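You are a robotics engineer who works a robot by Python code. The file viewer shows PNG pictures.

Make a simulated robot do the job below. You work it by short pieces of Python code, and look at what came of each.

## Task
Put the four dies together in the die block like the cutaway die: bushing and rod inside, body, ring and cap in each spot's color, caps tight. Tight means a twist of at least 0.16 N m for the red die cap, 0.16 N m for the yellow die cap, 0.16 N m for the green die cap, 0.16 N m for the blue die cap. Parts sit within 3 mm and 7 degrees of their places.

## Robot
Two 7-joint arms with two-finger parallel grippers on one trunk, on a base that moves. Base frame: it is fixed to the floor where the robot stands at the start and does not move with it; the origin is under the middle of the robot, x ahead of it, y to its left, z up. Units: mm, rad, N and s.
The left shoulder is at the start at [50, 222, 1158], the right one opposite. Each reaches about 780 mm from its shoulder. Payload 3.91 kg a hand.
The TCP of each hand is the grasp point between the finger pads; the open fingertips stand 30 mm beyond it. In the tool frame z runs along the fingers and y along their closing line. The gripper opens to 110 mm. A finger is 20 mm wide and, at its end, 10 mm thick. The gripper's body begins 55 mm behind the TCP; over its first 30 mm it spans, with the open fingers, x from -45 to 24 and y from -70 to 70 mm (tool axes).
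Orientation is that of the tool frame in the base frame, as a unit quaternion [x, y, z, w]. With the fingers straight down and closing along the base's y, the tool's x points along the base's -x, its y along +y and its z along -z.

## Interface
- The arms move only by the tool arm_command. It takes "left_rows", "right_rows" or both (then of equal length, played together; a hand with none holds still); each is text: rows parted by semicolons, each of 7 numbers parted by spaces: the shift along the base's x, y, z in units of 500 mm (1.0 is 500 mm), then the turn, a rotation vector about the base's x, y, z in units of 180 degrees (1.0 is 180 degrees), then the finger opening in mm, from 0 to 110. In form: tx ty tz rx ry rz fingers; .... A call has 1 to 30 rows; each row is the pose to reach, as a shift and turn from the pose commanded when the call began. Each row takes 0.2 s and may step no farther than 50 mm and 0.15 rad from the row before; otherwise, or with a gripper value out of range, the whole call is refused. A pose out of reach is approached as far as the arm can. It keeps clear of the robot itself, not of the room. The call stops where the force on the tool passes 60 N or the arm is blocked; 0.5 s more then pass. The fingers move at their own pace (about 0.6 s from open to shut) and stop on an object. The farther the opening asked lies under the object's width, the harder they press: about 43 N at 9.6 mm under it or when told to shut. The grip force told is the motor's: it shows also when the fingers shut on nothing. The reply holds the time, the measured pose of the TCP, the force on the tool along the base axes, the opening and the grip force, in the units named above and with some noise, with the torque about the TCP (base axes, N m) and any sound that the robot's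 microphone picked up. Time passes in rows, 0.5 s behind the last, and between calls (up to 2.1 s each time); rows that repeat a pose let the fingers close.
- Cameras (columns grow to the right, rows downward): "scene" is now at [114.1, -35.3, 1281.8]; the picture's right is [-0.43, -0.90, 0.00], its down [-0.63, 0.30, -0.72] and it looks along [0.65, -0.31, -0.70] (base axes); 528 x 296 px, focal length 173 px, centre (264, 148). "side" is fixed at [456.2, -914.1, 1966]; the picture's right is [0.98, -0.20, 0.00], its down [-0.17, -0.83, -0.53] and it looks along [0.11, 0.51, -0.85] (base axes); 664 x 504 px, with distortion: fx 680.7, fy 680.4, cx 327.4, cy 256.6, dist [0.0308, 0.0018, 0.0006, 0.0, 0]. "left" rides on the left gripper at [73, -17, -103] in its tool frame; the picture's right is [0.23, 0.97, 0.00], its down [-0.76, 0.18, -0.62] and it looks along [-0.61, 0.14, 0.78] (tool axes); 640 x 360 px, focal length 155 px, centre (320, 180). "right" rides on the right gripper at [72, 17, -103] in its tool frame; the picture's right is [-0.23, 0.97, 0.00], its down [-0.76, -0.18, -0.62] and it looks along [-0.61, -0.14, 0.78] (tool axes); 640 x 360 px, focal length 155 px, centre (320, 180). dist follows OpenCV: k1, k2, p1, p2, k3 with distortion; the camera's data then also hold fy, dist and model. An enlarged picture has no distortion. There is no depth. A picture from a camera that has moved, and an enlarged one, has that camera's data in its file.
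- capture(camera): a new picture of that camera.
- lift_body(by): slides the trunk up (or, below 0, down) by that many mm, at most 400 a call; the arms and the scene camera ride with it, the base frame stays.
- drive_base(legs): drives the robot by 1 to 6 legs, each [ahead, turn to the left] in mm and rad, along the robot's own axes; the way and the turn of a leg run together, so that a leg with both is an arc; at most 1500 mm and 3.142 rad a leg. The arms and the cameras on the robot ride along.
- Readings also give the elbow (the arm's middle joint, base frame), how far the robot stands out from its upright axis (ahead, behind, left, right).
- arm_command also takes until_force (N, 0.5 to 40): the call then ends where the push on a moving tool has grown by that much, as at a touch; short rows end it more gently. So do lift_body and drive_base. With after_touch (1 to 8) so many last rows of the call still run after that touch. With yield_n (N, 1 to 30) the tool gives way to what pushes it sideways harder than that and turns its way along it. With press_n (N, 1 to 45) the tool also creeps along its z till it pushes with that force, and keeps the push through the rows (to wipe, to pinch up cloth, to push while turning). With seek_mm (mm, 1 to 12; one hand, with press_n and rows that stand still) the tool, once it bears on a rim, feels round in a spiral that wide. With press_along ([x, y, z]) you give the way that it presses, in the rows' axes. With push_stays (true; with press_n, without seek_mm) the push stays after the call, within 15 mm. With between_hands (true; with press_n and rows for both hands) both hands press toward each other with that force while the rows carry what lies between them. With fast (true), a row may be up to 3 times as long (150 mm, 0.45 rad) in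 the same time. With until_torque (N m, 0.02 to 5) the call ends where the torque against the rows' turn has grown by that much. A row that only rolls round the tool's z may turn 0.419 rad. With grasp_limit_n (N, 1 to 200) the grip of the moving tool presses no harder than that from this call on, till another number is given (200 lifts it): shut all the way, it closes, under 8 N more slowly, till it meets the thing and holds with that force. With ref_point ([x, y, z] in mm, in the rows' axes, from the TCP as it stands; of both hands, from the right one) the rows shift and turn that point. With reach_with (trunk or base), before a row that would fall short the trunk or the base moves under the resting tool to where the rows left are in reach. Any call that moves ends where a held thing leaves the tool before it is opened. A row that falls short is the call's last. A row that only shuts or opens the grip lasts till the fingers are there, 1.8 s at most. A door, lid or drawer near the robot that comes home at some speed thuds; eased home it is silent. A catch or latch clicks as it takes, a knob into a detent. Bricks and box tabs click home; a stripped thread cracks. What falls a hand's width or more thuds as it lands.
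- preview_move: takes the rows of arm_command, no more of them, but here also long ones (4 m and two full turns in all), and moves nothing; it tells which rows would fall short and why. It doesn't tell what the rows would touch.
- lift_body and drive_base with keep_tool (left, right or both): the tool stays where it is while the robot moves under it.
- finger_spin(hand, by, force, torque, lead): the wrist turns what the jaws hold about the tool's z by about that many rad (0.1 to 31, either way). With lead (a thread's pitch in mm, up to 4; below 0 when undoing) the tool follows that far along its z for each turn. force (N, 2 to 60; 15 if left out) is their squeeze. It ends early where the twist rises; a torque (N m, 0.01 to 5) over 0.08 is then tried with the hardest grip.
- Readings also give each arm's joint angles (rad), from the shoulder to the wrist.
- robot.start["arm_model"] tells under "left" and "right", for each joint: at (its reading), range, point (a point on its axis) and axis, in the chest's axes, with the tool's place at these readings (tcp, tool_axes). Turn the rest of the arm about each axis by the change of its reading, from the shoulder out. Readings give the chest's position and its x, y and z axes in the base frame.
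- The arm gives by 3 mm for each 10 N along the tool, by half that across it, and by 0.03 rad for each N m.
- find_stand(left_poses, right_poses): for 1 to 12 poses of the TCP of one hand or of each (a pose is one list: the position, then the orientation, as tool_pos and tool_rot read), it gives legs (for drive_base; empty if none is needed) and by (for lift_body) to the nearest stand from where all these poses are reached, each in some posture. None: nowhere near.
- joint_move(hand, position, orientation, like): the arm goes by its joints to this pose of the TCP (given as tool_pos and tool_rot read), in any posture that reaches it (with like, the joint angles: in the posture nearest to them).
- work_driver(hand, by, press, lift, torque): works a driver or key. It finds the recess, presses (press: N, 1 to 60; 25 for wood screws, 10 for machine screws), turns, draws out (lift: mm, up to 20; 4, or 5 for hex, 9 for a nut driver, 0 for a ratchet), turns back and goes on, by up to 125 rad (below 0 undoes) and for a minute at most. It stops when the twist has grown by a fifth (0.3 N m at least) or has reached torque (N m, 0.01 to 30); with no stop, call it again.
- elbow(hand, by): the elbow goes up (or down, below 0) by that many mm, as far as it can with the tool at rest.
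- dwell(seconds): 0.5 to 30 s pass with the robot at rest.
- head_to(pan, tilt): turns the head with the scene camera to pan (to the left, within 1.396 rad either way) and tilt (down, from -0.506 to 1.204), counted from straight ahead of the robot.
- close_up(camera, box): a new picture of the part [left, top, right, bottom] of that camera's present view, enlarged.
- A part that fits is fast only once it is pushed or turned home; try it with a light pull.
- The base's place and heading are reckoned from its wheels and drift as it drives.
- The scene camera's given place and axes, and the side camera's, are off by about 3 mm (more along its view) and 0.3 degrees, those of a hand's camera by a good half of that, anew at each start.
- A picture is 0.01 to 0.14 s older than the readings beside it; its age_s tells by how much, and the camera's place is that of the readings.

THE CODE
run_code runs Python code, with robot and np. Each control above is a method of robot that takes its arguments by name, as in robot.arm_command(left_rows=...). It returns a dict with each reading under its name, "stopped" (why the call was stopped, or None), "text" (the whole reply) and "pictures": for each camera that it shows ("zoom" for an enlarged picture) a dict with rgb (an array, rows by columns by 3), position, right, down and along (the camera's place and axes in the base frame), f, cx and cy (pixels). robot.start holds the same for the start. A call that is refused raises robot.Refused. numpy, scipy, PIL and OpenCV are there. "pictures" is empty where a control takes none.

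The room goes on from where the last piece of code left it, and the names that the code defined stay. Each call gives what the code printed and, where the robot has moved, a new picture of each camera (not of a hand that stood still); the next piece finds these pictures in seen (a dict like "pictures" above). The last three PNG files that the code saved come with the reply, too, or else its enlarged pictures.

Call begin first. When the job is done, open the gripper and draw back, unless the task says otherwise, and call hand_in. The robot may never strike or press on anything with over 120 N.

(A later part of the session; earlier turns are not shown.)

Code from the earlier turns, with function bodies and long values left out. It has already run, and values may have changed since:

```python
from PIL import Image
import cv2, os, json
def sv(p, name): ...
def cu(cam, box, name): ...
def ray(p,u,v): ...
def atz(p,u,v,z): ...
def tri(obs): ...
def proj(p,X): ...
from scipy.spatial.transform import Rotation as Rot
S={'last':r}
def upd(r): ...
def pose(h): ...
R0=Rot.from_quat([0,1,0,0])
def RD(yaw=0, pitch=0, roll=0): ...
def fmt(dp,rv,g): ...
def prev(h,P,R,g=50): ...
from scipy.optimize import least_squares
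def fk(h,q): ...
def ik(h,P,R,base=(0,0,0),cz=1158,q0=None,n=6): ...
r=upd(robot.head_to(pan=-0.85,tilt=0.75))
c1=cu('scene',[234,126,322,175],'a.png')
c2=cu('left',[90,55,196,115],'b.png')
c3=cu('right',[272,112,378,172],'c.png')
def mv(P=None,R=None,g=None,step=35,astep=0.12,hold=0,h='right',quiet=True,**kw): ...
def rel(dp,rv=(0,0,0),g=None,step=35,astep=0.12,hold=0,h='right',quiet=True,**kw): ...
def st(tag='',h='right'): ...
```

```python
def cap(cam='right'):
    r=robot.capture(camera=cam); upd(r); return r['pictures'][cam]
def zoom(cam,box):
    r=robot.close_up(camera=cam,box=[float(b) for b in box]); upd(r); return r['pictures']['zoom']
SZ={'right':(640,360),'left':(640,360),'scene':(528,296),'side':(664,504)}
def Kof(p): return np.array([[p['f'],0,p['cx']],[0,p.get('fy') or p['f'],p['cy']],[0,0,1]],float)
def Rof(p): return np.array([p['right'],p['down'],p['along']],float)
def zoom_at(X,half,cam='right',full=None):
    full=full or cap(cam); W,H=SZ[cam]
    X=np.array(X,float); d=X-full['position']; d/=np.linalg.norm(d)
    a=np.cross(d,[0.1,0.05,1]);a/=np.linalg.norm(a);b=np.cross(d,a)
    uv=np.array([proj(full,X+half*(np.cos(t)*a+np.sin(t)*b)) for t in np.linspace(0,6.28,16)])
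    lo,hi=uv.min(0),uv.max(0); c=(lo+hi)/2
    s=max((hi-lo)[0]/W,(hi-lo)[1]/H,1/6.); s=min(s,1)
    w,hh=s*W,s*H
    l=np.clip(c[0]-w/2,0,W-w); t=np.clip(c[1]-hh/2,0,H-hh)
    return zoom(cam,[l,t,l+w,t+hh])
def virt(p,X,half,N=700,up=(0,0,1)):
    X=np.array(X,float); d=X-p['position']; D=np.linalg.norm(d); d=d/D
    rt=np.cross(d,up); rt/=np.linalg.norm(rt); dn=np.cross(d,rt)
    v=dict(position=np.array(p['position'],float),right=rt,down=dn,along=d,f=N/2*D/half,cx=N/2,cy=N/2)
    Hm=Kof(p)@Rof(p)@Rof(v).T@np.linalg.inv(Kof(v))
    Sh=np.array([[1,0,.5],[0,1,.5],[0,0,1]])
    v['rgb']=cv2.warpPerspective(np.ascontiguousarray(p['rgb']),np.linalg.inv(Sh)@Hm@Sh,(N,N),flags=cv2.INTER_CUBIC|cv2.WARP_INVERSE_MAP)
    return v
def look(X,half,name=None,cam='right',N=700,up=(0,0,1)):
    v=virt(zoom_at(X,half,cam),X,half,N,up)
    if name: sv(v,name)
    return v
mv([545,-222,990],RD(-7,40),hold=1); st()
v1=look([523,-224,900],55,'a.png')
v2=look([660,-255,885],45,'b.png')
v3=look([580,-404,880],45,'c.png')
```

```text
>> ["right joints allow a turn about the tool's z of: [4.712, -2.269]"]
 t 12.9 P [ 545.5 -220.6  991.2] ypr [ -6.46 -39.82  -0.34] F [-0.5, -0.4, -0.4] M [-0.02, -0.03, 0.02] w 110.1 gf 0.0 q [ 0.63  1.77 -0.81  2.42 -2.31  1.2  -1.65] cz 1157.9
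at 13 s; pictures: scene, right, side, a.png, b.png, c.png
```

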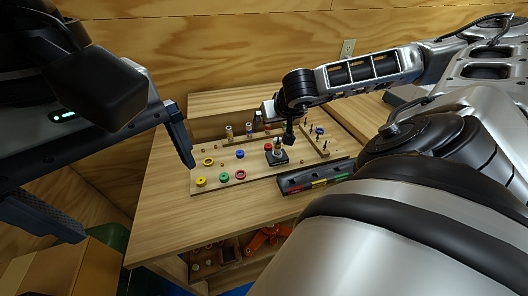

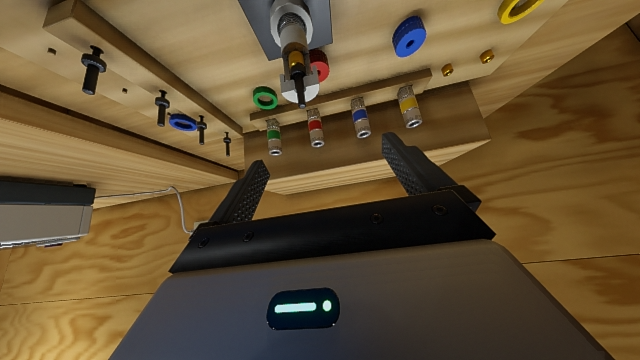

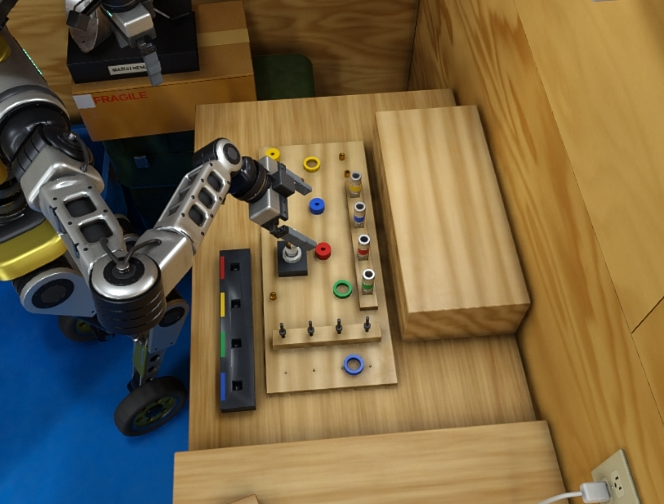

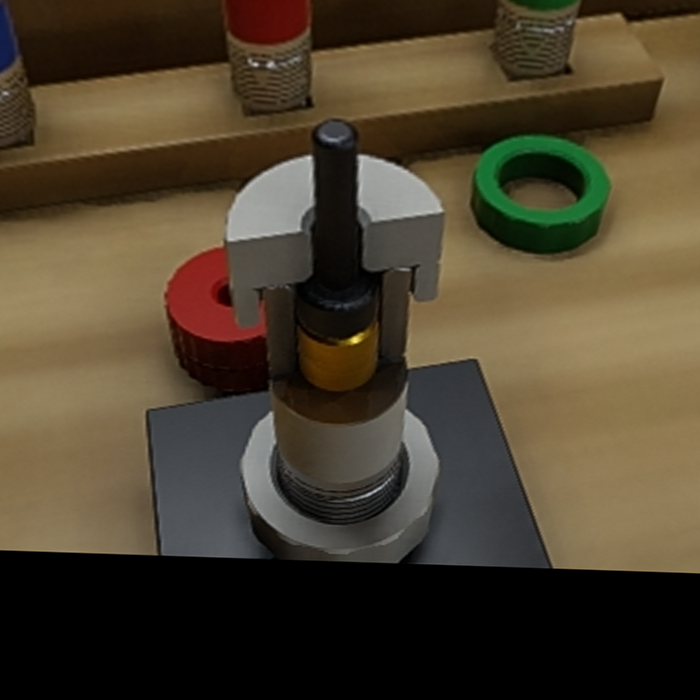

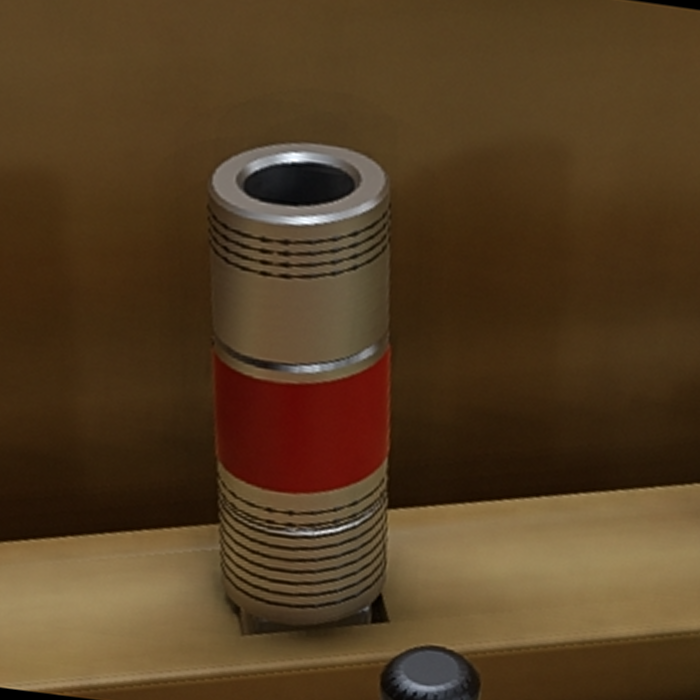

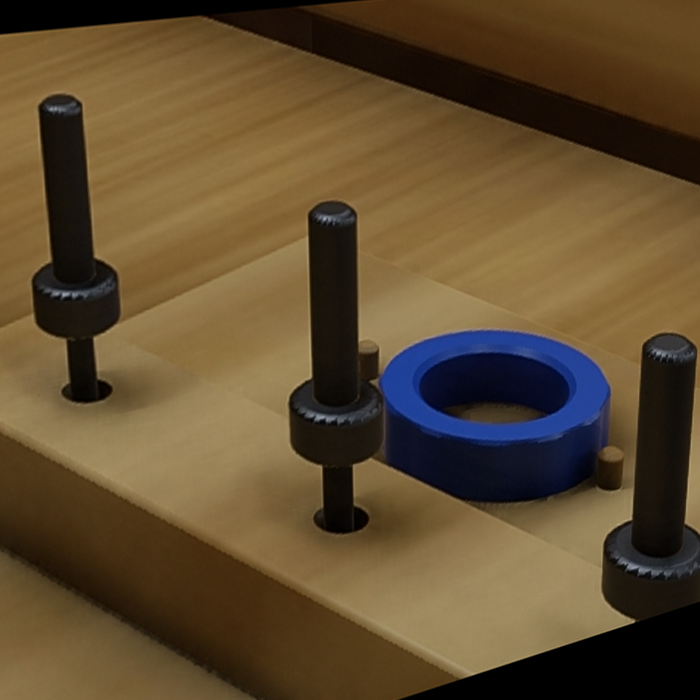

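```python
def ortho(p,C,half,N=600,ang=0):
    # top view on plane z=C[2]; picture up = +x (turned by ang), picture left = +y
    C=np.array(C,float); s=2*half/N; a=np.radians(ang)
    ex=np.array([np.cos(a),np.sin(a),0]); ey=np.array([-np.sin(a),np.cos(a),0])
    M=np.c_[-ey*s,-ex*s,C+(ex+ey)*half-p['position']]
    Hm=Kof(p)@Rof(p)@M
    Sh=np.array([[1,0,.5],[0,1,.5],[0,0,1]])
    im=cv2.warpPerspective(np.ascontiguousarray(p['rgb']),np.linalg.inv(Sh)@Hm@Sh,(N,N),flags=cv2.INTER_CUBIC|cv2.WARP_INVERSE_MAP)
    return dict(rgb=im,C=C,half=half,N=N,ex=ex,ey=ey,s=s,p=p)
def o2w(o,u,v): return o['C']+(o['ex']+o['ey'])*o['half']-o['ey']*o['s']*u-o['ex']*o['s']*v
def w2o(o,X):
    d=np.array(X,float)-(o['C']+(o['ex']+o['ey'])*o['half']); return np.array([-d@o['ey'],-d@o['ex']])/o['s']
_rel=rel
def rel(dp,rv=(0,0,0),g=None,step=35,astep=0.12,hold=0,h='right',quiet=True,**kw):
    if g is not None and h=='right': S['g']=g
    gg=S['g'] if h=='right' else (110 if g is None else g)
    dp=np.array(dp,float); rv=np.array(rv,float)
    n=int(max(1,np.ceil(np.linalg.norm(dp)/step),np.ceil(np.linalg.norm(rv)/astep)))
    assert n+hold<=30,(n,hold)
    rows=[fmt(dp*(i+1)/n,rv*(i+1)/n,gg) for i in range(n)]
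    rows+=[rows[-1]]*hold
    r=upd(robot.arm_command(**{h+'_rows':'; '.join(rows)},**kw))
    rep(r); return r
def rep(r):
    if r['stopped']: print('STOPPED:',r['stopped'])
    extra=[l for l in r['text'].split('\n') if not any(l.startswith(k) for k in ('time','left_','right_','trunk','robot x','stands','chest','head pan','right joints allow'))]
    if extra: print('  >>',extra)
mv([500,-260,1030],RD(-7,15))
mv([405,-345,1000],RD(-7),hold=2); st()
for i in range(4):
    p=cap(); print(S['last']['right_tool_pos'],S['last']['right_tool_rot'],p['position'],p['along'].tolist())
o=ortho(p,[402,-345,847],190,900); sv(o,'a.png')
```

```text
t 15.5 P [ 406.1 -345.  1001.9] ypr [-7.11  0.24  0.21] F [0.0, -0.3, -0.2] M [0.0, 0.01, 0.0] w 110.1 gf 0.0 q [ 0.88  2.32 -1.11  2.29 -1.27  1.22 -2.56] cz 1158.0
[406.1, -345.0, 1001.9] [0.062, 0.998, 0.002, -0.002] [ 335.6 -320.3 1105.2] [0.5827, -0.2121, -0.7845]
[406.1, -345.0, 1001.9] [0.062, 0.998, 0.002, -0.002] [ 335.6 -320.3 1105.2] [0.5827, -0.2121, -0.7845]
[406.1, -345.0, 1001.9] [0.062, 0.998, 0.002, -0.002] [ 335.6 -320.3 1105.2] [0.5827, -0.2121, -0.7845]
[406.1, -345.0, 1001.9] [0.062, 0.998, 0.002, -0.002] [ 335.6 -320.3 1105.2] [0.5827, -0.2121, -0.7845]
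at 15 s; pictures: scene, right, side, a.png
```

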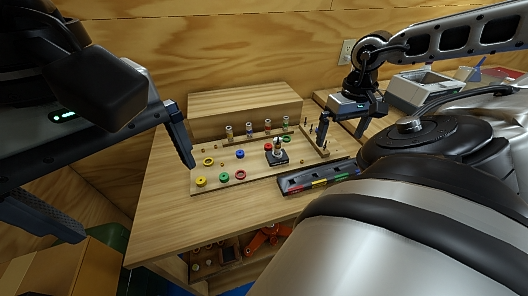

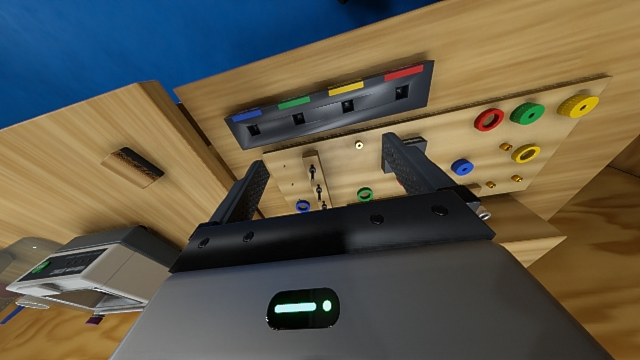

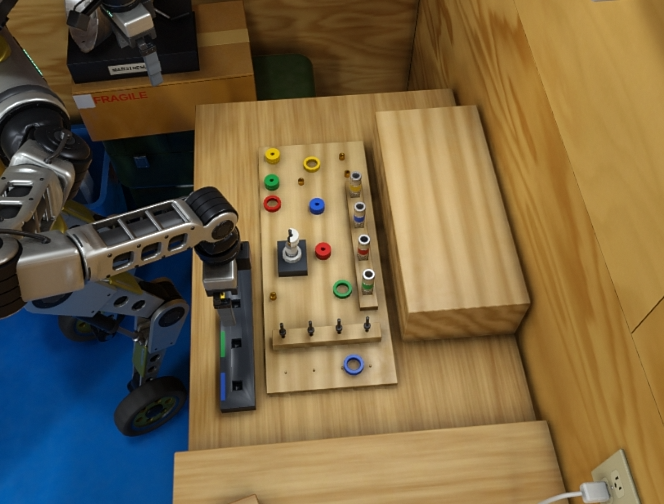

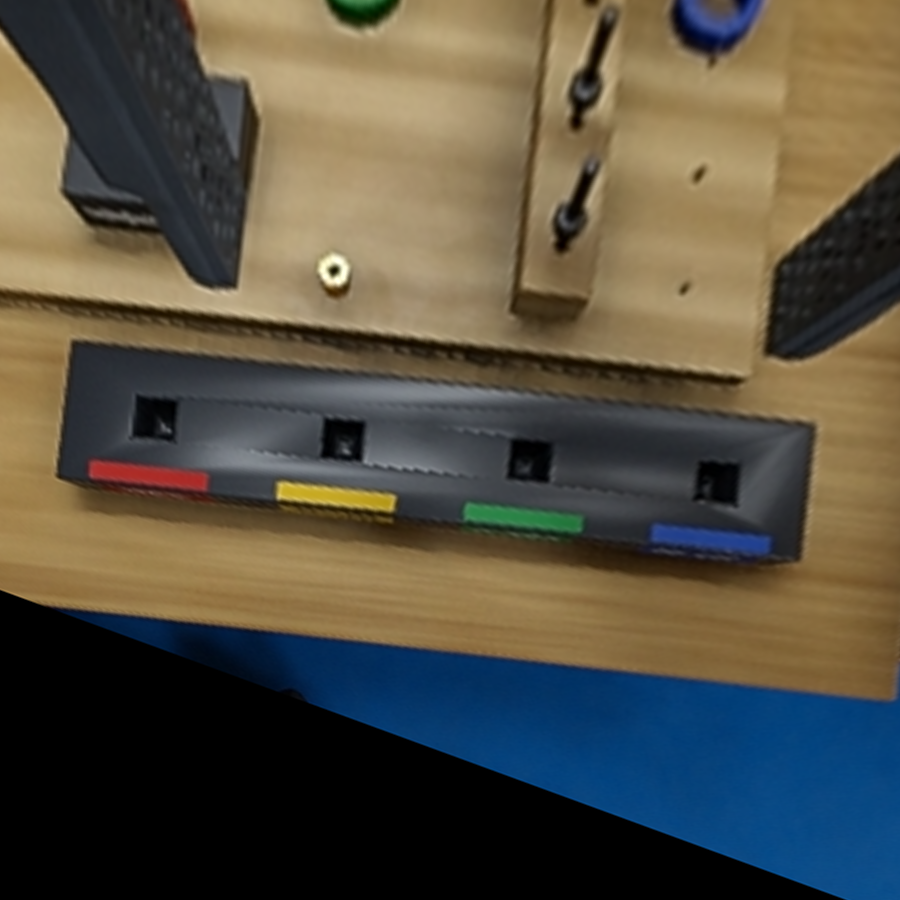

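```python
LAB={'R':o2w(o,149,476),'Y':o2w(o,336,498),'G':o2w(o,524,519),'B':o2w(o,711,541)}
SOC={'R':o2w(o,155,418),'Y':o2w(o,342,439),'G':o2w(o,529,461),'B':o2w(o,716,483)}
print(LAB,SOC)
def chroma(im,k):
    f=im.astype(float); r,g,b=f[...,0],f[...,1],f[...,2]
    return {'R':r-np.maximum(g,b),'Y':np.minimum(r,g)-b,'G':g-np.maximum(r,b),'B':b-np.maximum(r,g)}[k]
CAL=[]
def collect():
    full=cap(); tp,tq=pose('right')
    for k,X in LAB.items():
        uv=proj(full,X)
        if not(20<uv[0]<620 and 12<uv[1]<230) or (X-full['position'])@full['along']<20: continue
        z=zoom_at(X,36,full=full)
        CAL.append(dict(k=k,z=z,tp=tp,tq=tq,view=S['view']))
    S['view']+=1
S['view']=0
collect()
for yaw,P in [(-52,[400,-345,1000]),(-97,[400,-345,1000]),(-142,[395,-345,1000]),(-187,[390,-345,1000]),(-232,[390,-345,1000]),(-232,[390,-345,945]),(-187,[385,-345,945]),(-142,[385,-345,945]),(-97,[385,-345,945]),(-52,[390,-345,945]),(-7,[395,-345,945])]:
    mv(P,RD(yaw),hold=2); st(); collect()
print(len(CAL))
tiles=[]
for c in CAL:
    oo=ortho(c['z'],LAB[c['k']],36,120,-6.6); t=oo['rgb'].copy(); cv2.putText(t,str(len(tiles)),(2,14),0,0.5,(255,255,255),1); tiles.append(t)
while len(tiles)%8: tiles.append(np.zeros_like(tiles[0]))
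Image.fromarray(np.vstack([np.hstack(tiles[i:i+8]) for i in range(0,len(tiles),8)])).save('a.png')
```

```text
{'R': array([ 391.02, -217.91,  847.  ]), 'Y': array([ 381.73, -296.87,  847.  ]), 'G': array([ 372.87, -376.24,  847.  ]), 'B': array([ 363.58, -455.2 ,  847.  ])} {'R': array([ 415.51, -220.44,  847.  ]), 'Y': array([ 406.64, -299.4 ,  847.  ]), 'G': array([ 397.36, -378.36,  847.  ]), 'B': array([ 388.07, -457.31,  847.  ])}
 t 17.4 P [ 400.2 -345.9  999.3] ypr [-52.46   0.05  -0.41] F [-0.4, 0.3, 0.3] M [0.01, 0.05, -0.01] w 110.1 gf 0.1 q [ 0.78  2.37 -1.09  2.31 -1.23  1.13 -1.8 ] cz 1158.0
 t 19.4 P [ 400.4 -345.5  999.4] ypr [-96.65   0.02   0.32] F [-0.6, 0.5, -0.3] M [-0.01, -0.01, 0.01] w 110.1 gf 0.1 q [ 0.67  2.42 -1.06  2.32 -1.18  1.03 -1.06] cz 1158.0
 t 21.3 P [ 393.9 -343.7  999.9] ypr [-142.08   -0.07   -0.15] F [-0.4, 0.3, 0.2] M [0.0, -0.05, -0.01] w 110.1 gf 0.0 q [ 0.68  2.43 -1.07  2.33 -1.18  1.04 -0.27] cz 1157.8
 t 23.2 P [ 389.3 -345.7  998.6] ypr [172.89  -0.12  -0.11] F [0.1, 0.5, -0.1] M [0.02, -0.03, 0.01] w 110.1 gf 0.1 q [ 0.74  2.42 -1.1   2.34 -1.2   1.07  0.52] cz 1158.9
 t 25.1 P [ 389.9 -345.5 1001.7] ypr [127.95  -0.26  -0.  ] F [0.4, -0.6, 0.3] M [0.01, 0.02, -0.01] w 110.1 gf 0.2 q [ 0.75  2.42 -1.1   2.33 -1.2   1.09  1.31] cz 1158.5
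 t 26.2 P [ 389.  -342.9  946. ] ypr [128.05   0.31  -0.15] F [0.6, 0.3, -0.1] M [-0.01, -0.05, -0.01] w 110.1 gf 0.1 q [ 0.7   2.31 -1.24  2.35 -1.4   0.93  1.42] cz 1158.4
 t 28.1 P [ 387.3 -346.1  942.9] ypr [173.12  -0.09   0.35] F [0.4, -0.4, -0.5] M [0.02, 0.0, 0.01] w 110.1 gf 0.1 q [ 0.75  2.3  -1.28  2.35 -1.43  0.96  0.64] cz 1158.4
 t 30.0 P [ 384.7 -345.1  947.1] ypr [-141.72    0.18    0.18] F [-0.1, -0.3, -0.6] M [0.02, -0.02, 0.04] w 110.1 gf 0.0 q [ 0.79  2.31 -1.3   2.36 -1.43  0.98 -0.16] cz 1158.4
 t 31.9 P [ 384.2 -345.6  943.9] ypr [-97.13  -0.02  -0.32] F [0.6, -0.6, -0.1] M [0.0, 0.02, -0.02] w 110.1 gf 0.1 q [ 0.83  2.29 -1.32  2.36 -1.45  1.02 -0.93] cz 1157.8
 t 33.9 P [ 389.9 -344.   945.2] ypr [-52.21  -0.26  -0.  ] F [-0.2, -0.6, 0.0] M [-0.05, 0.02, -0.01] w 110.1 gf 0.0 q [ 0.87  2.27 -1.32  2.35 -1.46  1.05 -1.7 ] cz 1157.3
 t 35.8 P [ 396.8 -346.3  944.2] ypr [-6.88  0.12  0.11] F [0.3, -0.5, -0.1] M [0.0, 0.0, 0.03] w 110.1 gf 0.1 q [ 0.9   2.25 -1.32  2.32 -1.46  1.09 -2.5 ] cz 1158.0
44
at 36 s; pictures: scene, right, side, a.png
```

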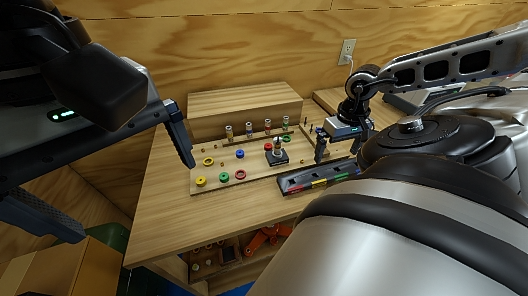

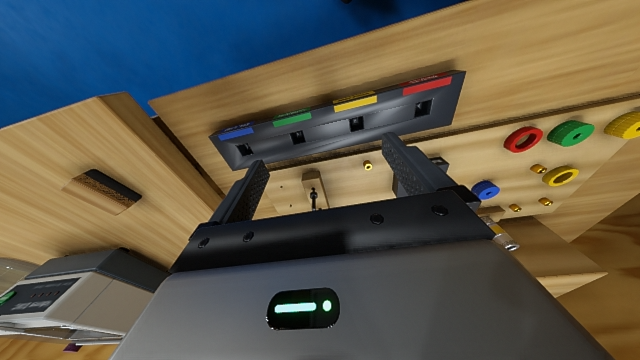

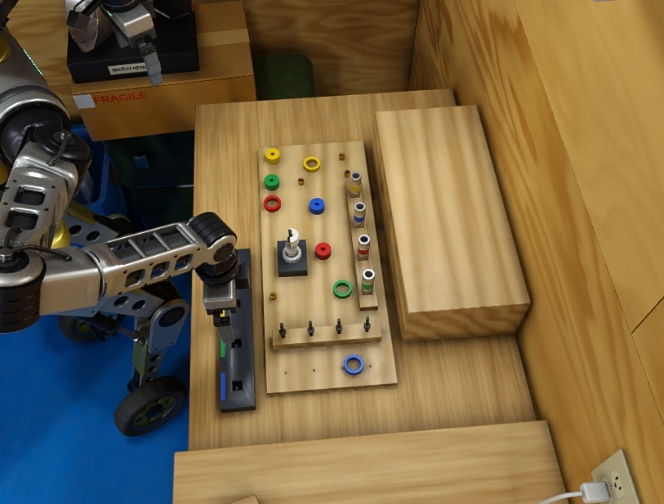

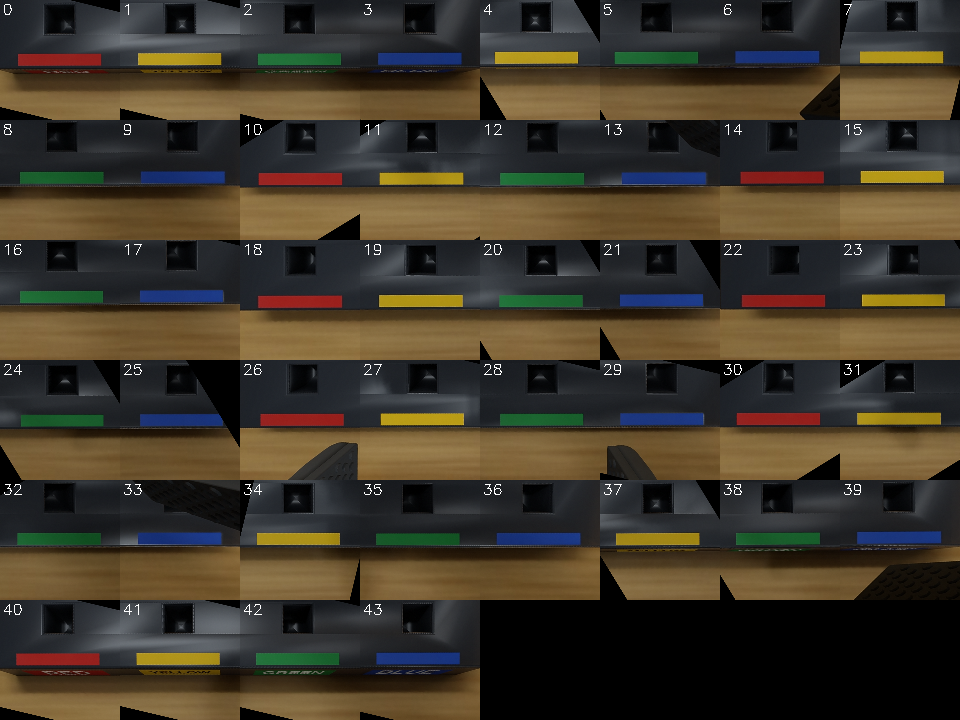

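```python
from scipy import ndimage as ndi
OBS=[]
for i,c in enumerate(CAL):
    oo=ortho(c['z'],LAB[c['k']],36,480,-6.6); ch=cv2.GaussianBlur(chroma(oo['rgb'],c['k']),(0,0),1)
    ref=np.median(ch[225:245,200:280]); 
    if c['k']=='Y':
        ch[275:]=0
    m=ch>ref*0.55; lb,n=ndi.label(m); l=lb[235,240]
    m=ndi.binary_fill_holes(lb==l); cy,cx=ndi.center_of_mass(m); A=m.sum()*oo['s']**2
    X=o2w(oo,cx+.5,cy+.5); uv=proj(c['z'],X)
    OBS.append((c,uv,A,X))
print(np.array([a[2] for a in OBS]).round(0))
def corr(p,th):
    Rc=Rof(p); Rn=Rot.from_rotvec(th[3:6]).as_matrix().T@Rc
    q=dict(p); q['position']=np.array(p['position'],float)+Rc.T@th[:3]; q['right'],q['down'],q['along']=Rn
    if len(th)>6: q['f']=p['f']*(1+th[6])
    return q
ks='RYGB'
def resid(x,ob):
    out=[]
    for c,uv,A,_ in ob:
        X=x[6+3*ks.index(c['k']):][:3]; q=corr(c['z'],x[:6]); D=(X-q['position'])@q['along']
        out+=list((proj(q,X)-uv)*D/q['f'])
    return np.array(out)
good=[a for a in OBS if 330<a[2]<420]
x0=np.r_[np.zeros(6),np.concatenate([LAB[k] for k in ks])]
s=least_squares(resid,x0,args=(good,),loss='soft_l1',f_scale=0.3)
print(len(good),s.x[:3],np.degrees(s.x[3:6]),s.x[6:].reshape(4,3))
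rs=resid(s.x,good).reshape(-1,2); print('rms',rs.std())
for v in range(12): print(v,[ (a[0]['k'],rr.round(2).tolist()) for a,rr in zip(good,rs) if a[0]['view']==v])
J=s.jac; print(np.sqrt(np.diag(np.linalg.inv(J.T@J)))*rs.std())
```

```text
[343. 341. 344. 354. 345. 347. 358. 348. 344. 357. 352. 353. 351. 355. 346. 344. 341. 348. 352. 347. 345. 351. 347. 343. 339. 342. 349. 347. 341.
 351. 349. 352. 343. 350. 342. 344. 353. 345. 348. 358. 348. 341. 345. 353.]
44 [  5.4   10.22 -14.41] [-0.08 -2.89  3.39] [[ 401.12 -215.82  860.99]
 [ 385.59 -295.38  860.61]
 [ 370.34 -375.17  860.91]
 [ 355.27 -454.45  861.9 ]]
rms 0.6013109230017607
0 [('R', [0.76, -0.04]), ('Y', [0.16, -0.23]), ('G', [-0.18, 0.01]), ('B', [-0.03, 0.35])]
1 [('Y', [-1.1, 1.36]), ('G', [-1.1, 1.52]), ('B', [-0.74, 1.14])]
2 [('Y', [-0.2, -0.86]), ('G', [0.07, -0.52]), ('B', [0.22, -0.62])]
3 [('R', [0.3, -0.36]), ('Y', [0.03, -0.46]), ('G', [-0.05, -0.55]), ('B', [-0.33, -0.63])]
4 [('R', [0.13, 1.33]), ('Y', [0.18, 1.54]), ('G', [0.27, 1.66]), ('B', [0.44, 1.88])]
5 [('R', [-0.15, -0.2]), ('Y', [0.09, -0.09]), ('G', [0.11, -0.04]), ('B', [0.23, 0.11])]
6 [('R', [-0.72, 0.77]), ('Y', [-0.48, 0.72]), ('G', [-0.58, 0.81]), ('B', [-0.0, 0.03])]
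7 [('R', [-0.22, -0.06]), ('Y', [-0.33, 0.04]), ('G', [-0.42, 0.14]), ('B', [-0.22, 0.29])]
8 [('R', [1.18, 0.21]), ('Y', [0.61, -0.09]), ('G', [0.62, -0.19]), ('B', [0.46, -0.15])]
9 [('Y', [0.41, -0.06]), ('G', [0.57, -0.02]), ('B', [0.79, -0.07])]
10 [('Y', [0.1, 0.33]), ('G', [0.1, -0.03]), ('B', [0.19, -0.26])]
11 [('R', [-0.27, -0.45]), ('Y', [-0.54, -0.74]), ('G', [-0.81, -0.51]), ('B', [-0.41, -0.12])]
[ 2.46 20.02 25.79  0.    0.02  0.02  3.23  1.82 32.74  1.28  0.67 32.43  0.83  0.8  32.4   2.69  1.8  32.57]
at 36 s; pictures: none, as the robot has not moved
```

```python
def labpos(k,th=np.zeros(6),z0=None):
    z=corr(zoom_at(LAB[k],36),th)
    C=LAB[k].copy()
    if z0: C[2]=z0
    oo=ortho(z,C,36,480,-6.6); ch=cv2.GaussianBlur(chroma(oo['rgb'],k),(0,0),1)
    ref=np.median(ch[225:245,200:280]); m=ch>ref*0.55; lb,n=ndi.label(m); m=ndi.binary_fill_holes(lb==lb[235,240]); cy,cx=ndi.center_of_mass(m)
    return o2w(oo,cx+.5,cy+.5),z
def show():
    X,z=labpos('G'); p,q=pose('right'); print(S['last']['time'],p,(q*R0.inv()).as_euler('ZYX',degrees=True),z['position'],np.round(z['along'],4).tolist(),'label',X[:2])
show()
for i in range(3):
    upd(robot.dwell(seconds=1)); show()
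for d in [(0,0,0),(0,0,0),(0.5,0,0),(0.5,0,0),(-1,0,0),(0,1,0),(0,-1,0),(0,0,10),(0,0,-10),(0,20,0),(0,-20,0)]:
    rel(d,hold=2); print(d,end=' '); show()
```

```text
35.8 [ 396.8 -346.3  944.2] [-6.88  0.12  0.11] [ 327.4 -320.3 1048.1] [0.5825, -0.2112, -0.785] label [ 373.61 -374.85]
36.8 [ 396.7 -346.4  944.2] [-6.88  0.23 -0.01] [ 327.2 -319.4 1048.1] [0.5819, -0.2138, -0.7847] label [ 373.38 -374.34]
37.8 [ 396.7 -346.4  944.2] [-7.    0.23 -0.01] [ 327.2 -319.5 1048.1] [0.5819, -0.2139, -0.7846] label [ 373.39 -374.44]
38.8 [ 396.7 -346.4  944.2] [-6.88  0.23 -0.01] [ 327.2 -319.4 1048.1] [0.5819, -0.2139, -0.7847] label [ 373.38 -374.29]
(0, 0, 0) 39.5 [ 396.7 -346.4  944.2] [-6.88  0.23 -0.01] [ 327.2 -319.4 1048.1] [0.5819, -0.2139, -0.7847] label [ 373.38 -374.32]
(0, 0, 0) 40.2 [ 396.7 -346.4  944.2] [-7.    0.23 -0.01] [ 327.2 -319.4 1048.1] [0.5819, -0.2139, -0.7847] label [ 373.38 -374.29]
(0.5, 0, 0) 40.9 [ 396.7 -346.4  944.2] [-6.88  0.23 -0.01] [ 327.2 -319.4 1048.1] [0.5819, -0.2139, -0.7847] label [ 373.38 -374.3 ]
(0.5, 0, 0) 41.6 [ 397.7 -344.3  944.4] [-7.    0.23 -0.01] [ 327.7 -319.3 1047.5] [0.5824, -0.2128, -0.7846] label [ 373.48 -374.78]
(-1, 0, 0) 42.3 [ 397.2 -344.   944.9] [-7.    0.23 -0.01] [ 326.8 -318.9 1049. ] [0.5824, -0.2124, -0.7846] label [ 373.47 -374.82]
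(0, 1, 0) 43.0 [ 397.8 -344.7  945.6] [-6.88  0.23 -0.01] [ 326.8 -319.  1048.9] [0.5821, -0.2125, -0.7848] label [ 373.33 -374.92]
(0, -1, 0) 43.7 [ 394.  -344.7  945.5] [-6.88  0.23 -0.01] [ 324.8 -319.6 1048.6] [0.5815, -0.2137, -0.785] label [ 372.48 -375.12]
(0, 0, 10) 44.4 [ 395.5 -344.3  956.2] [-7.    0.23 -0.01] [ 326.1 -319.1 1058.1] [0.5826, -0.2135, -0.7842] label [ 373.53 -374.8 ]
(0, 0, -10) 45.1 [ 395.2 -345.2  944. ] [-6.88  0.23 -0.01] [ 325.6 -319.4 1047.7] [0.5821, -0.2137, -0.7846] label [ 373.34 -374.88]
(0, 20, 0) 45.8 [ 396.3 -324.6  946.4] [-6.88  0.34 -0.14] [ 326.3 -299.1 1050.3] [0.5829, -0.2141, -0.7839] label [ 374.32 -375.78]
(0, -20, 0) 46.5 [ 396.2 -343.8  945.9] [-7.    0.24  0.1 ] [ 327.  -317.8 1048.2] [0.5827, -0.2132, -0.7842] label [ 373.72 -374.44]
at 47 s; pictures: scene, side, 158_zoom.png, 161_zoom.png, 164_zoom.png
```

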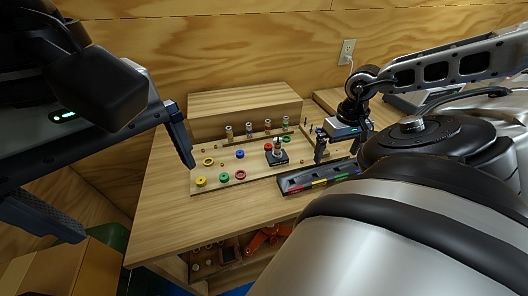

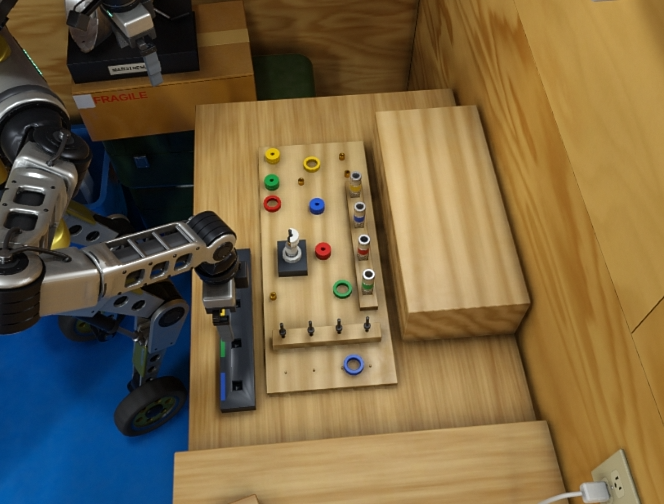

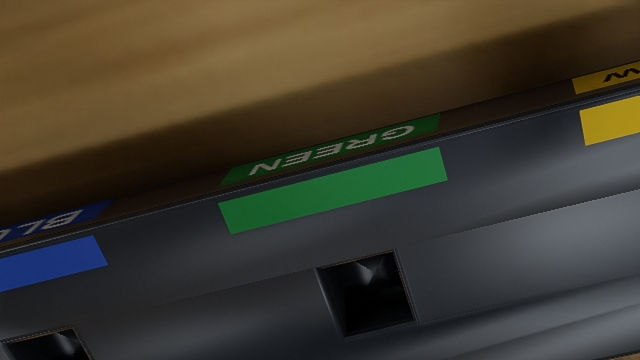

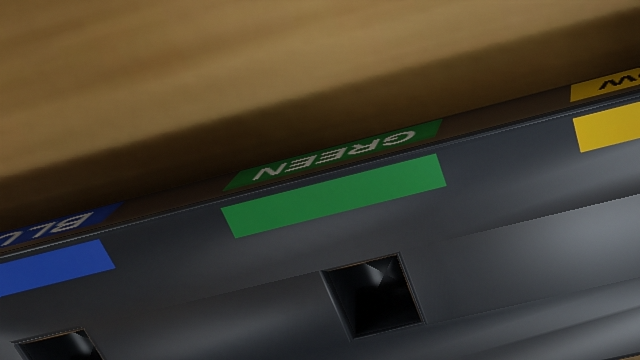

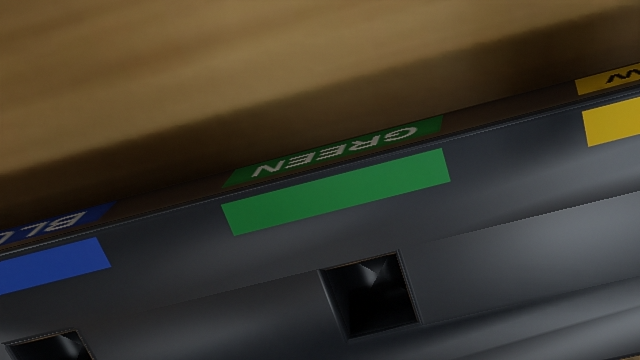

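```python
def tiny(): Image.fromarray(np.zeros((8,8,3),np.uint8)).save('t.png')
ref=cap()
def labfix(k):
    z=zoom_at(LAB[k],36); z=dict(z)
    for kk in ('position','right','down','along'): z[kk]=ref[kk]
    oo=ortho(z,LAB[k],50,640,-6.6); ch=cv2.GaussianBlur(chroma(oo['rgb'],k),(0,0),1)
    m=ch>np.percentile(ch,99)*0.55; lb,n=ndi.label(m); l=np.argmax(np.bincount(lb.ravel())[1:])+1; m=ndi.binary_fill_holes(lb==l); cy,cx=ndi.center_of_mass(m)
    return o2w(oo,cx+.5,cy+.5)[:2]
l0=labfix('G'); tot=np.zeros(3)
for d in [(0.5,0,0),(0.5,0,0),(0.5,0,0),(-0.5,0,0),(-0.5,0,0),(-0.5,0,0),(0,0.5,0),(0,0.5,0),(0,0.5,0),(0,-0.5,0),(0,-0.5,0),(0,-0.5,0),(0,0,30),(0,0,-30),(0,10,0),(0,-10,0),(0,-10,0),(0,10,0),(10,0,0),(-10,0,0),(0,0,60),(0,0,-60)]:
    rel(d,hold=1); tot+=d
    print(tot,'true',(l0-labfix('G')) if tot[2]==0 else '',pose('right')[0],S['last']['chest position'])
tiny()
```

```text
[0.5 0.  0. ] true [-0.14 -0.24] [ 396.  -343.8  945.9] [44.5, 0.4, 1157.6]
[1. 0. 0.] true [ 0.73 -0.52] [ 396.9 -344.7  945.4] [44.5, 0.4, 1157.6]
[1.5 0.  0. ] true [ 0.73 -0.54] [ 396.9 -344.7  945.4] [44.5, 0.4, 1157.6]
[1. 0. 0.] true [ 0.38 -1.16] [ 396.4 -345.3  945.3] [44.5, 0.4, 1157.6]
[0.5 0.  0. ] true [ 0.35 -1.45] [ 396.5 -345.4  945.4] [44.5, 0.4, 1157.6]
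[0. 0. 0.] true [-0.75 -0.72] [ 394.9 -344.1  943.9] [44.5, 0.4, 1157.6]
[0.  0.5 0. ] true [-0.83 -0.86] [ 394.8 -344.1  944. ] [44.5, 0.4, 1157.6]
[0. 1. 0.] true [-0.78 -0.75] [ 394.8 -344.1  944. ] [44.5, 0.4, 1157.6]
[0.  1.5 0. ] true [-0.56 -0.95] [ 394.9 -344.7  945.8] [44.5, 0.4, 1157.6]
[0. 1. 0.] true [-0.47 -0.98] [ 394.9 -344.7  945.8] [44.5, 0.4, 1157.6]
[0.  0.5 0. ] true [-1.09 -1.45] [ 394.5 -345.   943.7] [44.5, 0.4, 1157.6]
[0. 0. 0.] true [-1.13 -1.71] [ 394.6 -345.1  943.8] [44.5, 0.4, 1157.6]
[ 0.  0. 30.] true  [ 394.8 -344.9  976.9] [44.4, 0.5, 1157.6]
[0. 0. 0.] true [-1.17 -1.74] [ 394.3 -344.1  945.8] [44.3, 0.6, 1157.6]
[ 0. 10.  0.] true [-0.77  8.01] [ 395.7 -334.6  946.2] [44.5, 0.4, 1157.6]
[0. 0. 0.] true [-1.48 -1.84] [ 395.8 -346.4  944.1] [44.6, 0.5, 1157.6]
[  0. -10.   0.] true [ -1.46 -11.08] [ 395.2 -355.8  943.7] [44.9, -0.2, 1157.0]
[0. 0. 0.] true [-0.98 -1.77] [ 396.4 -346.   943.7] [44.9, -0.2, 1157.0]
[10.  0.  0.] true [ 8.08 -2.43] [ 403.8 -345.8  944.4] [45.2, -0.3, 1157.0]
[0. 0. 0.] true [-1.26 -1.42] [ 394.4 -345.3  944.1] [44.8, -0.1, 1157.0]
[ 0.  0. 60.] true  [ 394.5 -345.5 1004. ] [45.0, -0.2, 1157.0]
[0. 0. 0.] true [-0.22 -2.23] [ 395.9 -346.7  943.6] [44.8, -0.1, 1157.0]
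at 60 s; pictures: scene, side, t.png
```

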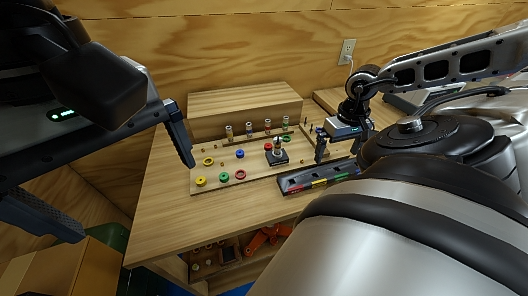

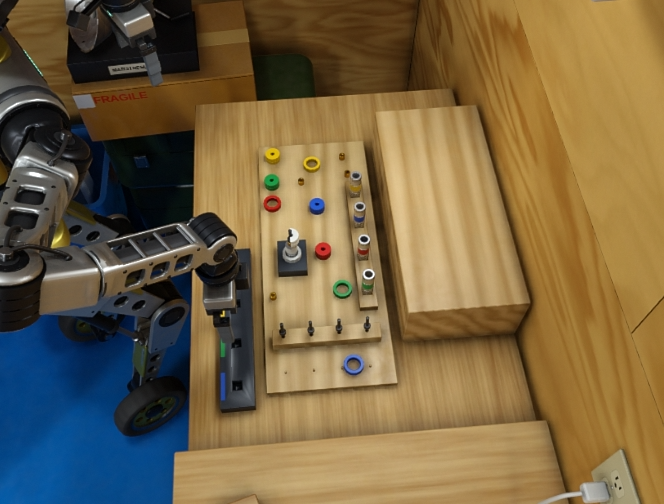

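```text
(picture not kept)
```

```python
vs={}
for c in CAL: vs[c['view']]=c
RCT=Rot.from_matrix(np.array([c['tq'].as_matrix().T@Rof(c['z']).T for c in vs.values()])).mean()
PCT=np.mean([c['tq'].inv().apply(c['z']['position']-c['tp']) for c in vs.values()],0)
print(RCT.as_matrix().T.round(4).tolist(),PCT,np.std([c['tq'].inv().apply(c['z']['position']-c['tp']) for c in vs.values()],0))
def intool(p,th=None):
    q=dict(p); q['position']=PCT.copy(); q['right'],q['down'],q['along']=RCT.as_matrix().T
    return q if th is None else corr(q,th)
FING={}
tiles=[]
for g in (100,50,16):
    rel((0,0,0),g=g,hold=4); w=S['last']['right_gripper_width']; print(w)
    full=intool(cap())
    for sgn in (-1,1):
        X=np.array([0,sgn*(w/2+2),24]); z=intool(zoom_at(X,20,full=full)); v=virt(z,X,20,400,up=(0,0,-1)); FING[(g,sgn)]=(z,v,w)
        im=v['rgb'].copy()
        for x in (-10,10):
            for (a,b) in [((x,sgn*w/2,30),(x,sgn*w/2,0)),((10,sgn*w/2,30),(-10,sgn*w/2,30))]:
                pass
        for x in (-10,0,10): cv2.circle(im,tuple(np.round(proj(v,(x,sgn*w/2,30))).astype(int)),2,(255,0,0),-1)
        tiles.append(np.clip(255*(im/255.)**0.6,0,255).astype(np.uint8))
Image.fromarray(np.vstack([np.hstack(tiles[0::2]),np.hstack(tiles[1::2])])).save('a.png')
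```

```text
[[-0.2266, 0.974, 0.0006], [-0.7618, -0.1768, -0.6232], [-0.6068, -0.1417, 0.7821]] [  72.76   16.79 -103.21] [1.   0.87 0.68]
100.1
49.7
16.3
at 65 s; pictures: scene, right, side, a.png
```

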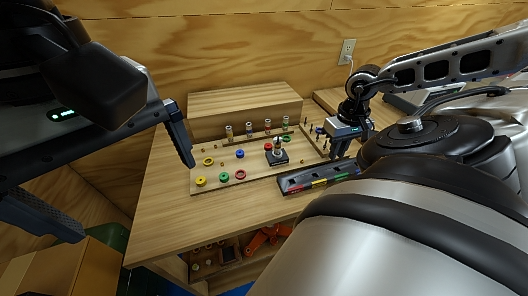

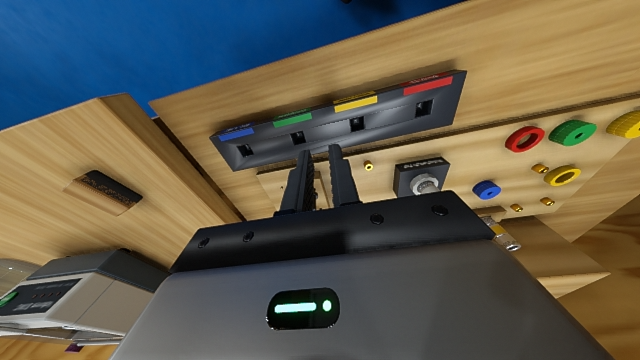

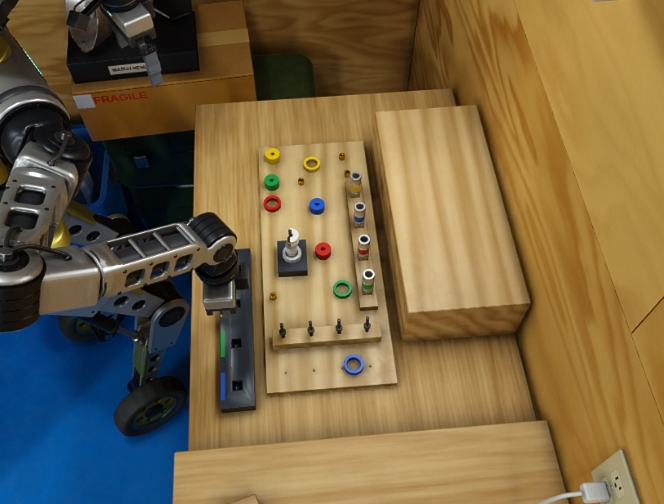

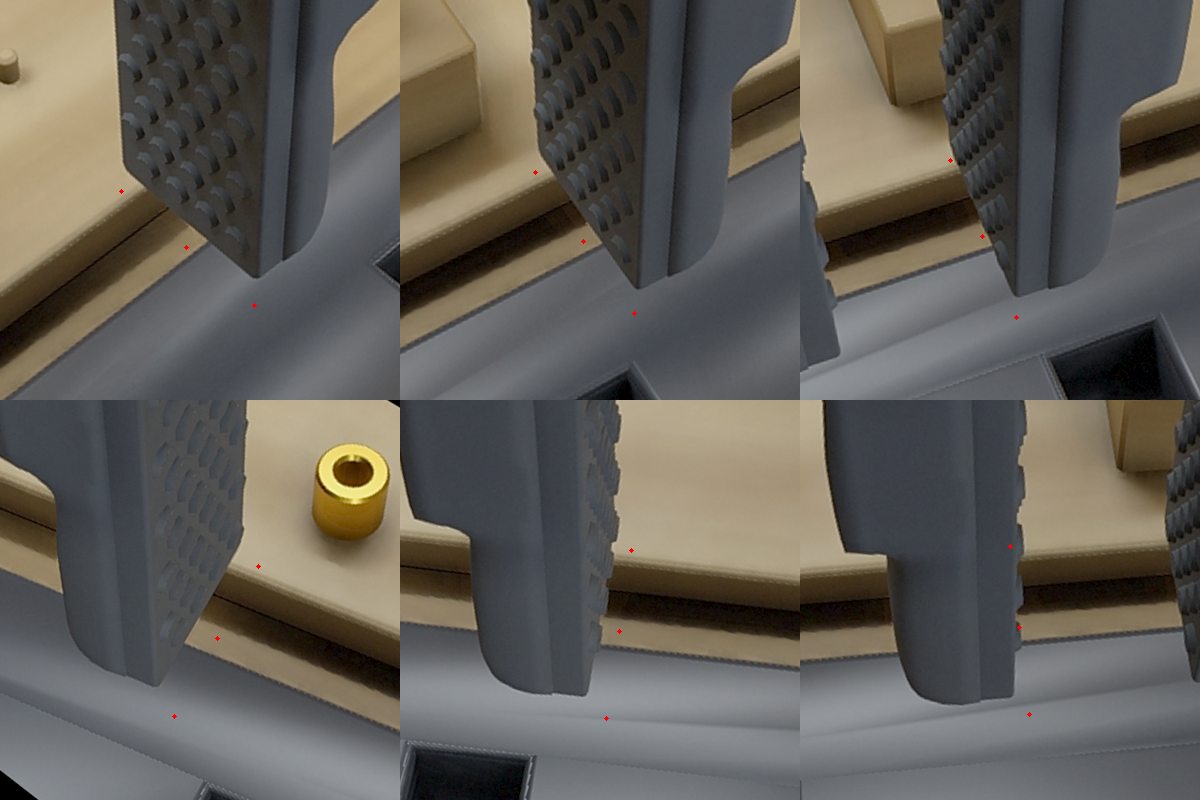

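```python
FO=[((100,-1),1,257,279),((100,-1),-1,124,166),((50,-1),1,238,291),((50,-1),-1,139,154),((16,-1),1,216,298),((100,1),1,159,287),((100,1),-1,243,137),((50,1),1,189,296),((16,1),1,214,297)]
FP=[]
for key,sx,u,v in FO:
    z,vv,w=FING[key]; o_,d_=ray(vv,u,v); FP.append((z,proj(z,o_+d_*150),sx,key[1],w))
def viewcam(p,e):
    q=dict(p); q['position']=p['position']+e[:3]; q['right'],q['down'],q['along']=Rot.from_rotvec(e[3:]).apply(Rof(p)); return q
def res2(x,verbose=False):
    th=x[:6]; L=x[6:18].reshape(4,3); dl,hw=x[18:20]; E=x[20:].reshape(-1,6); out=[]
    for c,uv,A,_ in good:
        X=L[ks.index(c['k'])]; q=viewcam(corr(c['z'],th),E[c['view']]); D=(X-q['position'])@q['along']
        out+=list((proj(q,X)-uv)*D/q['f']/0.12)
    fr=[]
    for z,uv,sx,sy,w in FP:
        q=corr(z,th); X=np.array([sx*hw,sy*(w/2+dl),29.8]); D=(X-q['position'])@q['along']; fr+=list((proj(q,X)-uv)*D/q['f'])
    if verbose: print('finger res',np.array(fr),'label rms',np.std(out)*0.12)
    out+=list(np.array(fr)/0.2)
    out+=list(th[:3]/2.0)+list(th[3:]/0.0035)+[(dl-0.5)/0.5,(hw-9.8)/0.4]
    out+=list((E[:,:3]/0.6).ravel())+list((E[:,3:]/0.002).ravel())
    return np.array(out)
x0=np.r_[np.zeros(6),np.concatenate([LAB[k] for k in ks]),0.5,9.8,np.zeros(72)]
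s2_=least_squares(res2,x0,x_scale='jac'); x=s2_.x; res2(x,True)
print(x[:3],np.degrees(x[3:6]),x[6:18].reshape(4,3),x[18:20]); E=x[20:].reshape(-1,6); print(E[:,:3].std(0),np.degrees(E[:,3:].std(0)))
print('sd',np.sqrt(np.diag(np.linalg.inv(s2_.jac.T@s2_.jac)))[:9]*[1,1,1,57,57,57,1,1,1])
TH=x[:6].copy(); LABW=dict(zip(ks,x[6:18].reshape(4,3).copy()))
print(np.diff(x[6:18].reshape(4,3),axis=0))
```

```text
finger res [ 0.03 -0.1   0.02 -0.1   0.18  0.01  0.07  0.34 -0.12  0.09  0.03 -0.03 -0.15 -0.18 -0.02 -0.02  0.16  0.03] label rms 0.04612807895703328
[-0.88 -1.7   3.69] [ 0.23  0.08 -0.11] [[ 390.78 -216.55  840.71]
 [ 381.96 -296.56  841.09]
 [ 373.14 -376.34  841.14]
 [ 364.38 -455.92  841.63]] [0.88 9.74]
[0.37 0.42 0.62] [0.06 0.05 0.06]
sd [0.23 0.24 0.49 0.09 0.09 0.08 0.32 0.58 0.9 ]
[[ -8.82 -80.01   0.38]
 [ -8.82 -79.78   0.05]
 [ -8.77 -79.58   0.49]]
at 65 s; pictures: none, as the robot has not moved
```

```python
def Z(X,half): return corr(zoom_at(X,half,full=corr(cap(),TH)),TH)
def gam(im,g=0.65): return np.clip(255*(im/255.)**g,0,255).astype(np.uint8)
def save(tiles,name='a.png',n=None):
    tiles=[t['rgb'] if isinstance(t,dict) else t for t in tiles]; n=n or len(tiles)
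    while len(tiles)%n: tiles.append(np.zeros_like(tiles[0]))
    Image.fromarray(np.vstack([np.hstack(tiles[i:i+n]) for i in range(0,len(tiles),n)])).save(name)
def grid(o,step=5,col=(0,255,255)):
    im=o['rgb'].copy(); N=o['N']
    for k in np.arange(-20,21)*step:
        u=int(round(N/2+k/o['s']))
        if 0<=u<N:
            L=12 if k==0 else 6
            im[:L,u]=col; im[-L:,u]=col; im[u,:L]=col; im[u,-L:]=col
    return im
ZB=841.5
mv([400,-345,905],RD(-7),g=70,hold=1); st()
tiles=[]
for k in 'YG':
    C=SOC[k].copy(); C[2]=ZB; z=Z(C,20); oo=ortho(z,C,15,450,-6.3); oo['rgb']=gam(oo['rgb'],0.5); tiles.append(grid(oo)); 
save(tiles,'a.png')
rel((0,0,110))
mv([600,-240,1005],RD(-7,20),g=100,hold=1); st()
BOD={'Y':np.array([679.4,-102,906.]),'B':np.array([669.4,-177,906.]),'R':np.array([660.5,-251,906.]),'G':np.array([651.5,-326,906.])}
VA={k:Z(X-[0,0,30],45) for k,X in BOD.items()}
fullA=corr(cap(),TH)
save([virt(VA[k],BOD[k]-[0,0,30],42,600)['rgb'][:,150:450] for k in 'YBRG'],'b.png')
```

```text
t 65.6 P [ 399.  -342.7  906.1] ypr [-6.88 -0.23  0.01] F [0.0, -0.1, 0.7] M [-0.03, -0.01, 0.01] w 70.1 gf 0.0 q [ 0.88  2.15 -1.44  2.3  -1.6   0.99 -2.41] cz 1157.4
 t 68.8 P [ 597.7 -241.3 1006.3] ypr [ -7.24 -19.96   0.11] F [0.3, -0.3, -0.2] M [-0.01, 0.03, 0.01] w 100.1 gf 0.0 q [ 0.76  1.53 -0.65  1.98 -1.84  1.49 -2.15] cz 1158.0
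at 69 s; pictures: scene, right, side, a.png, b.png
```

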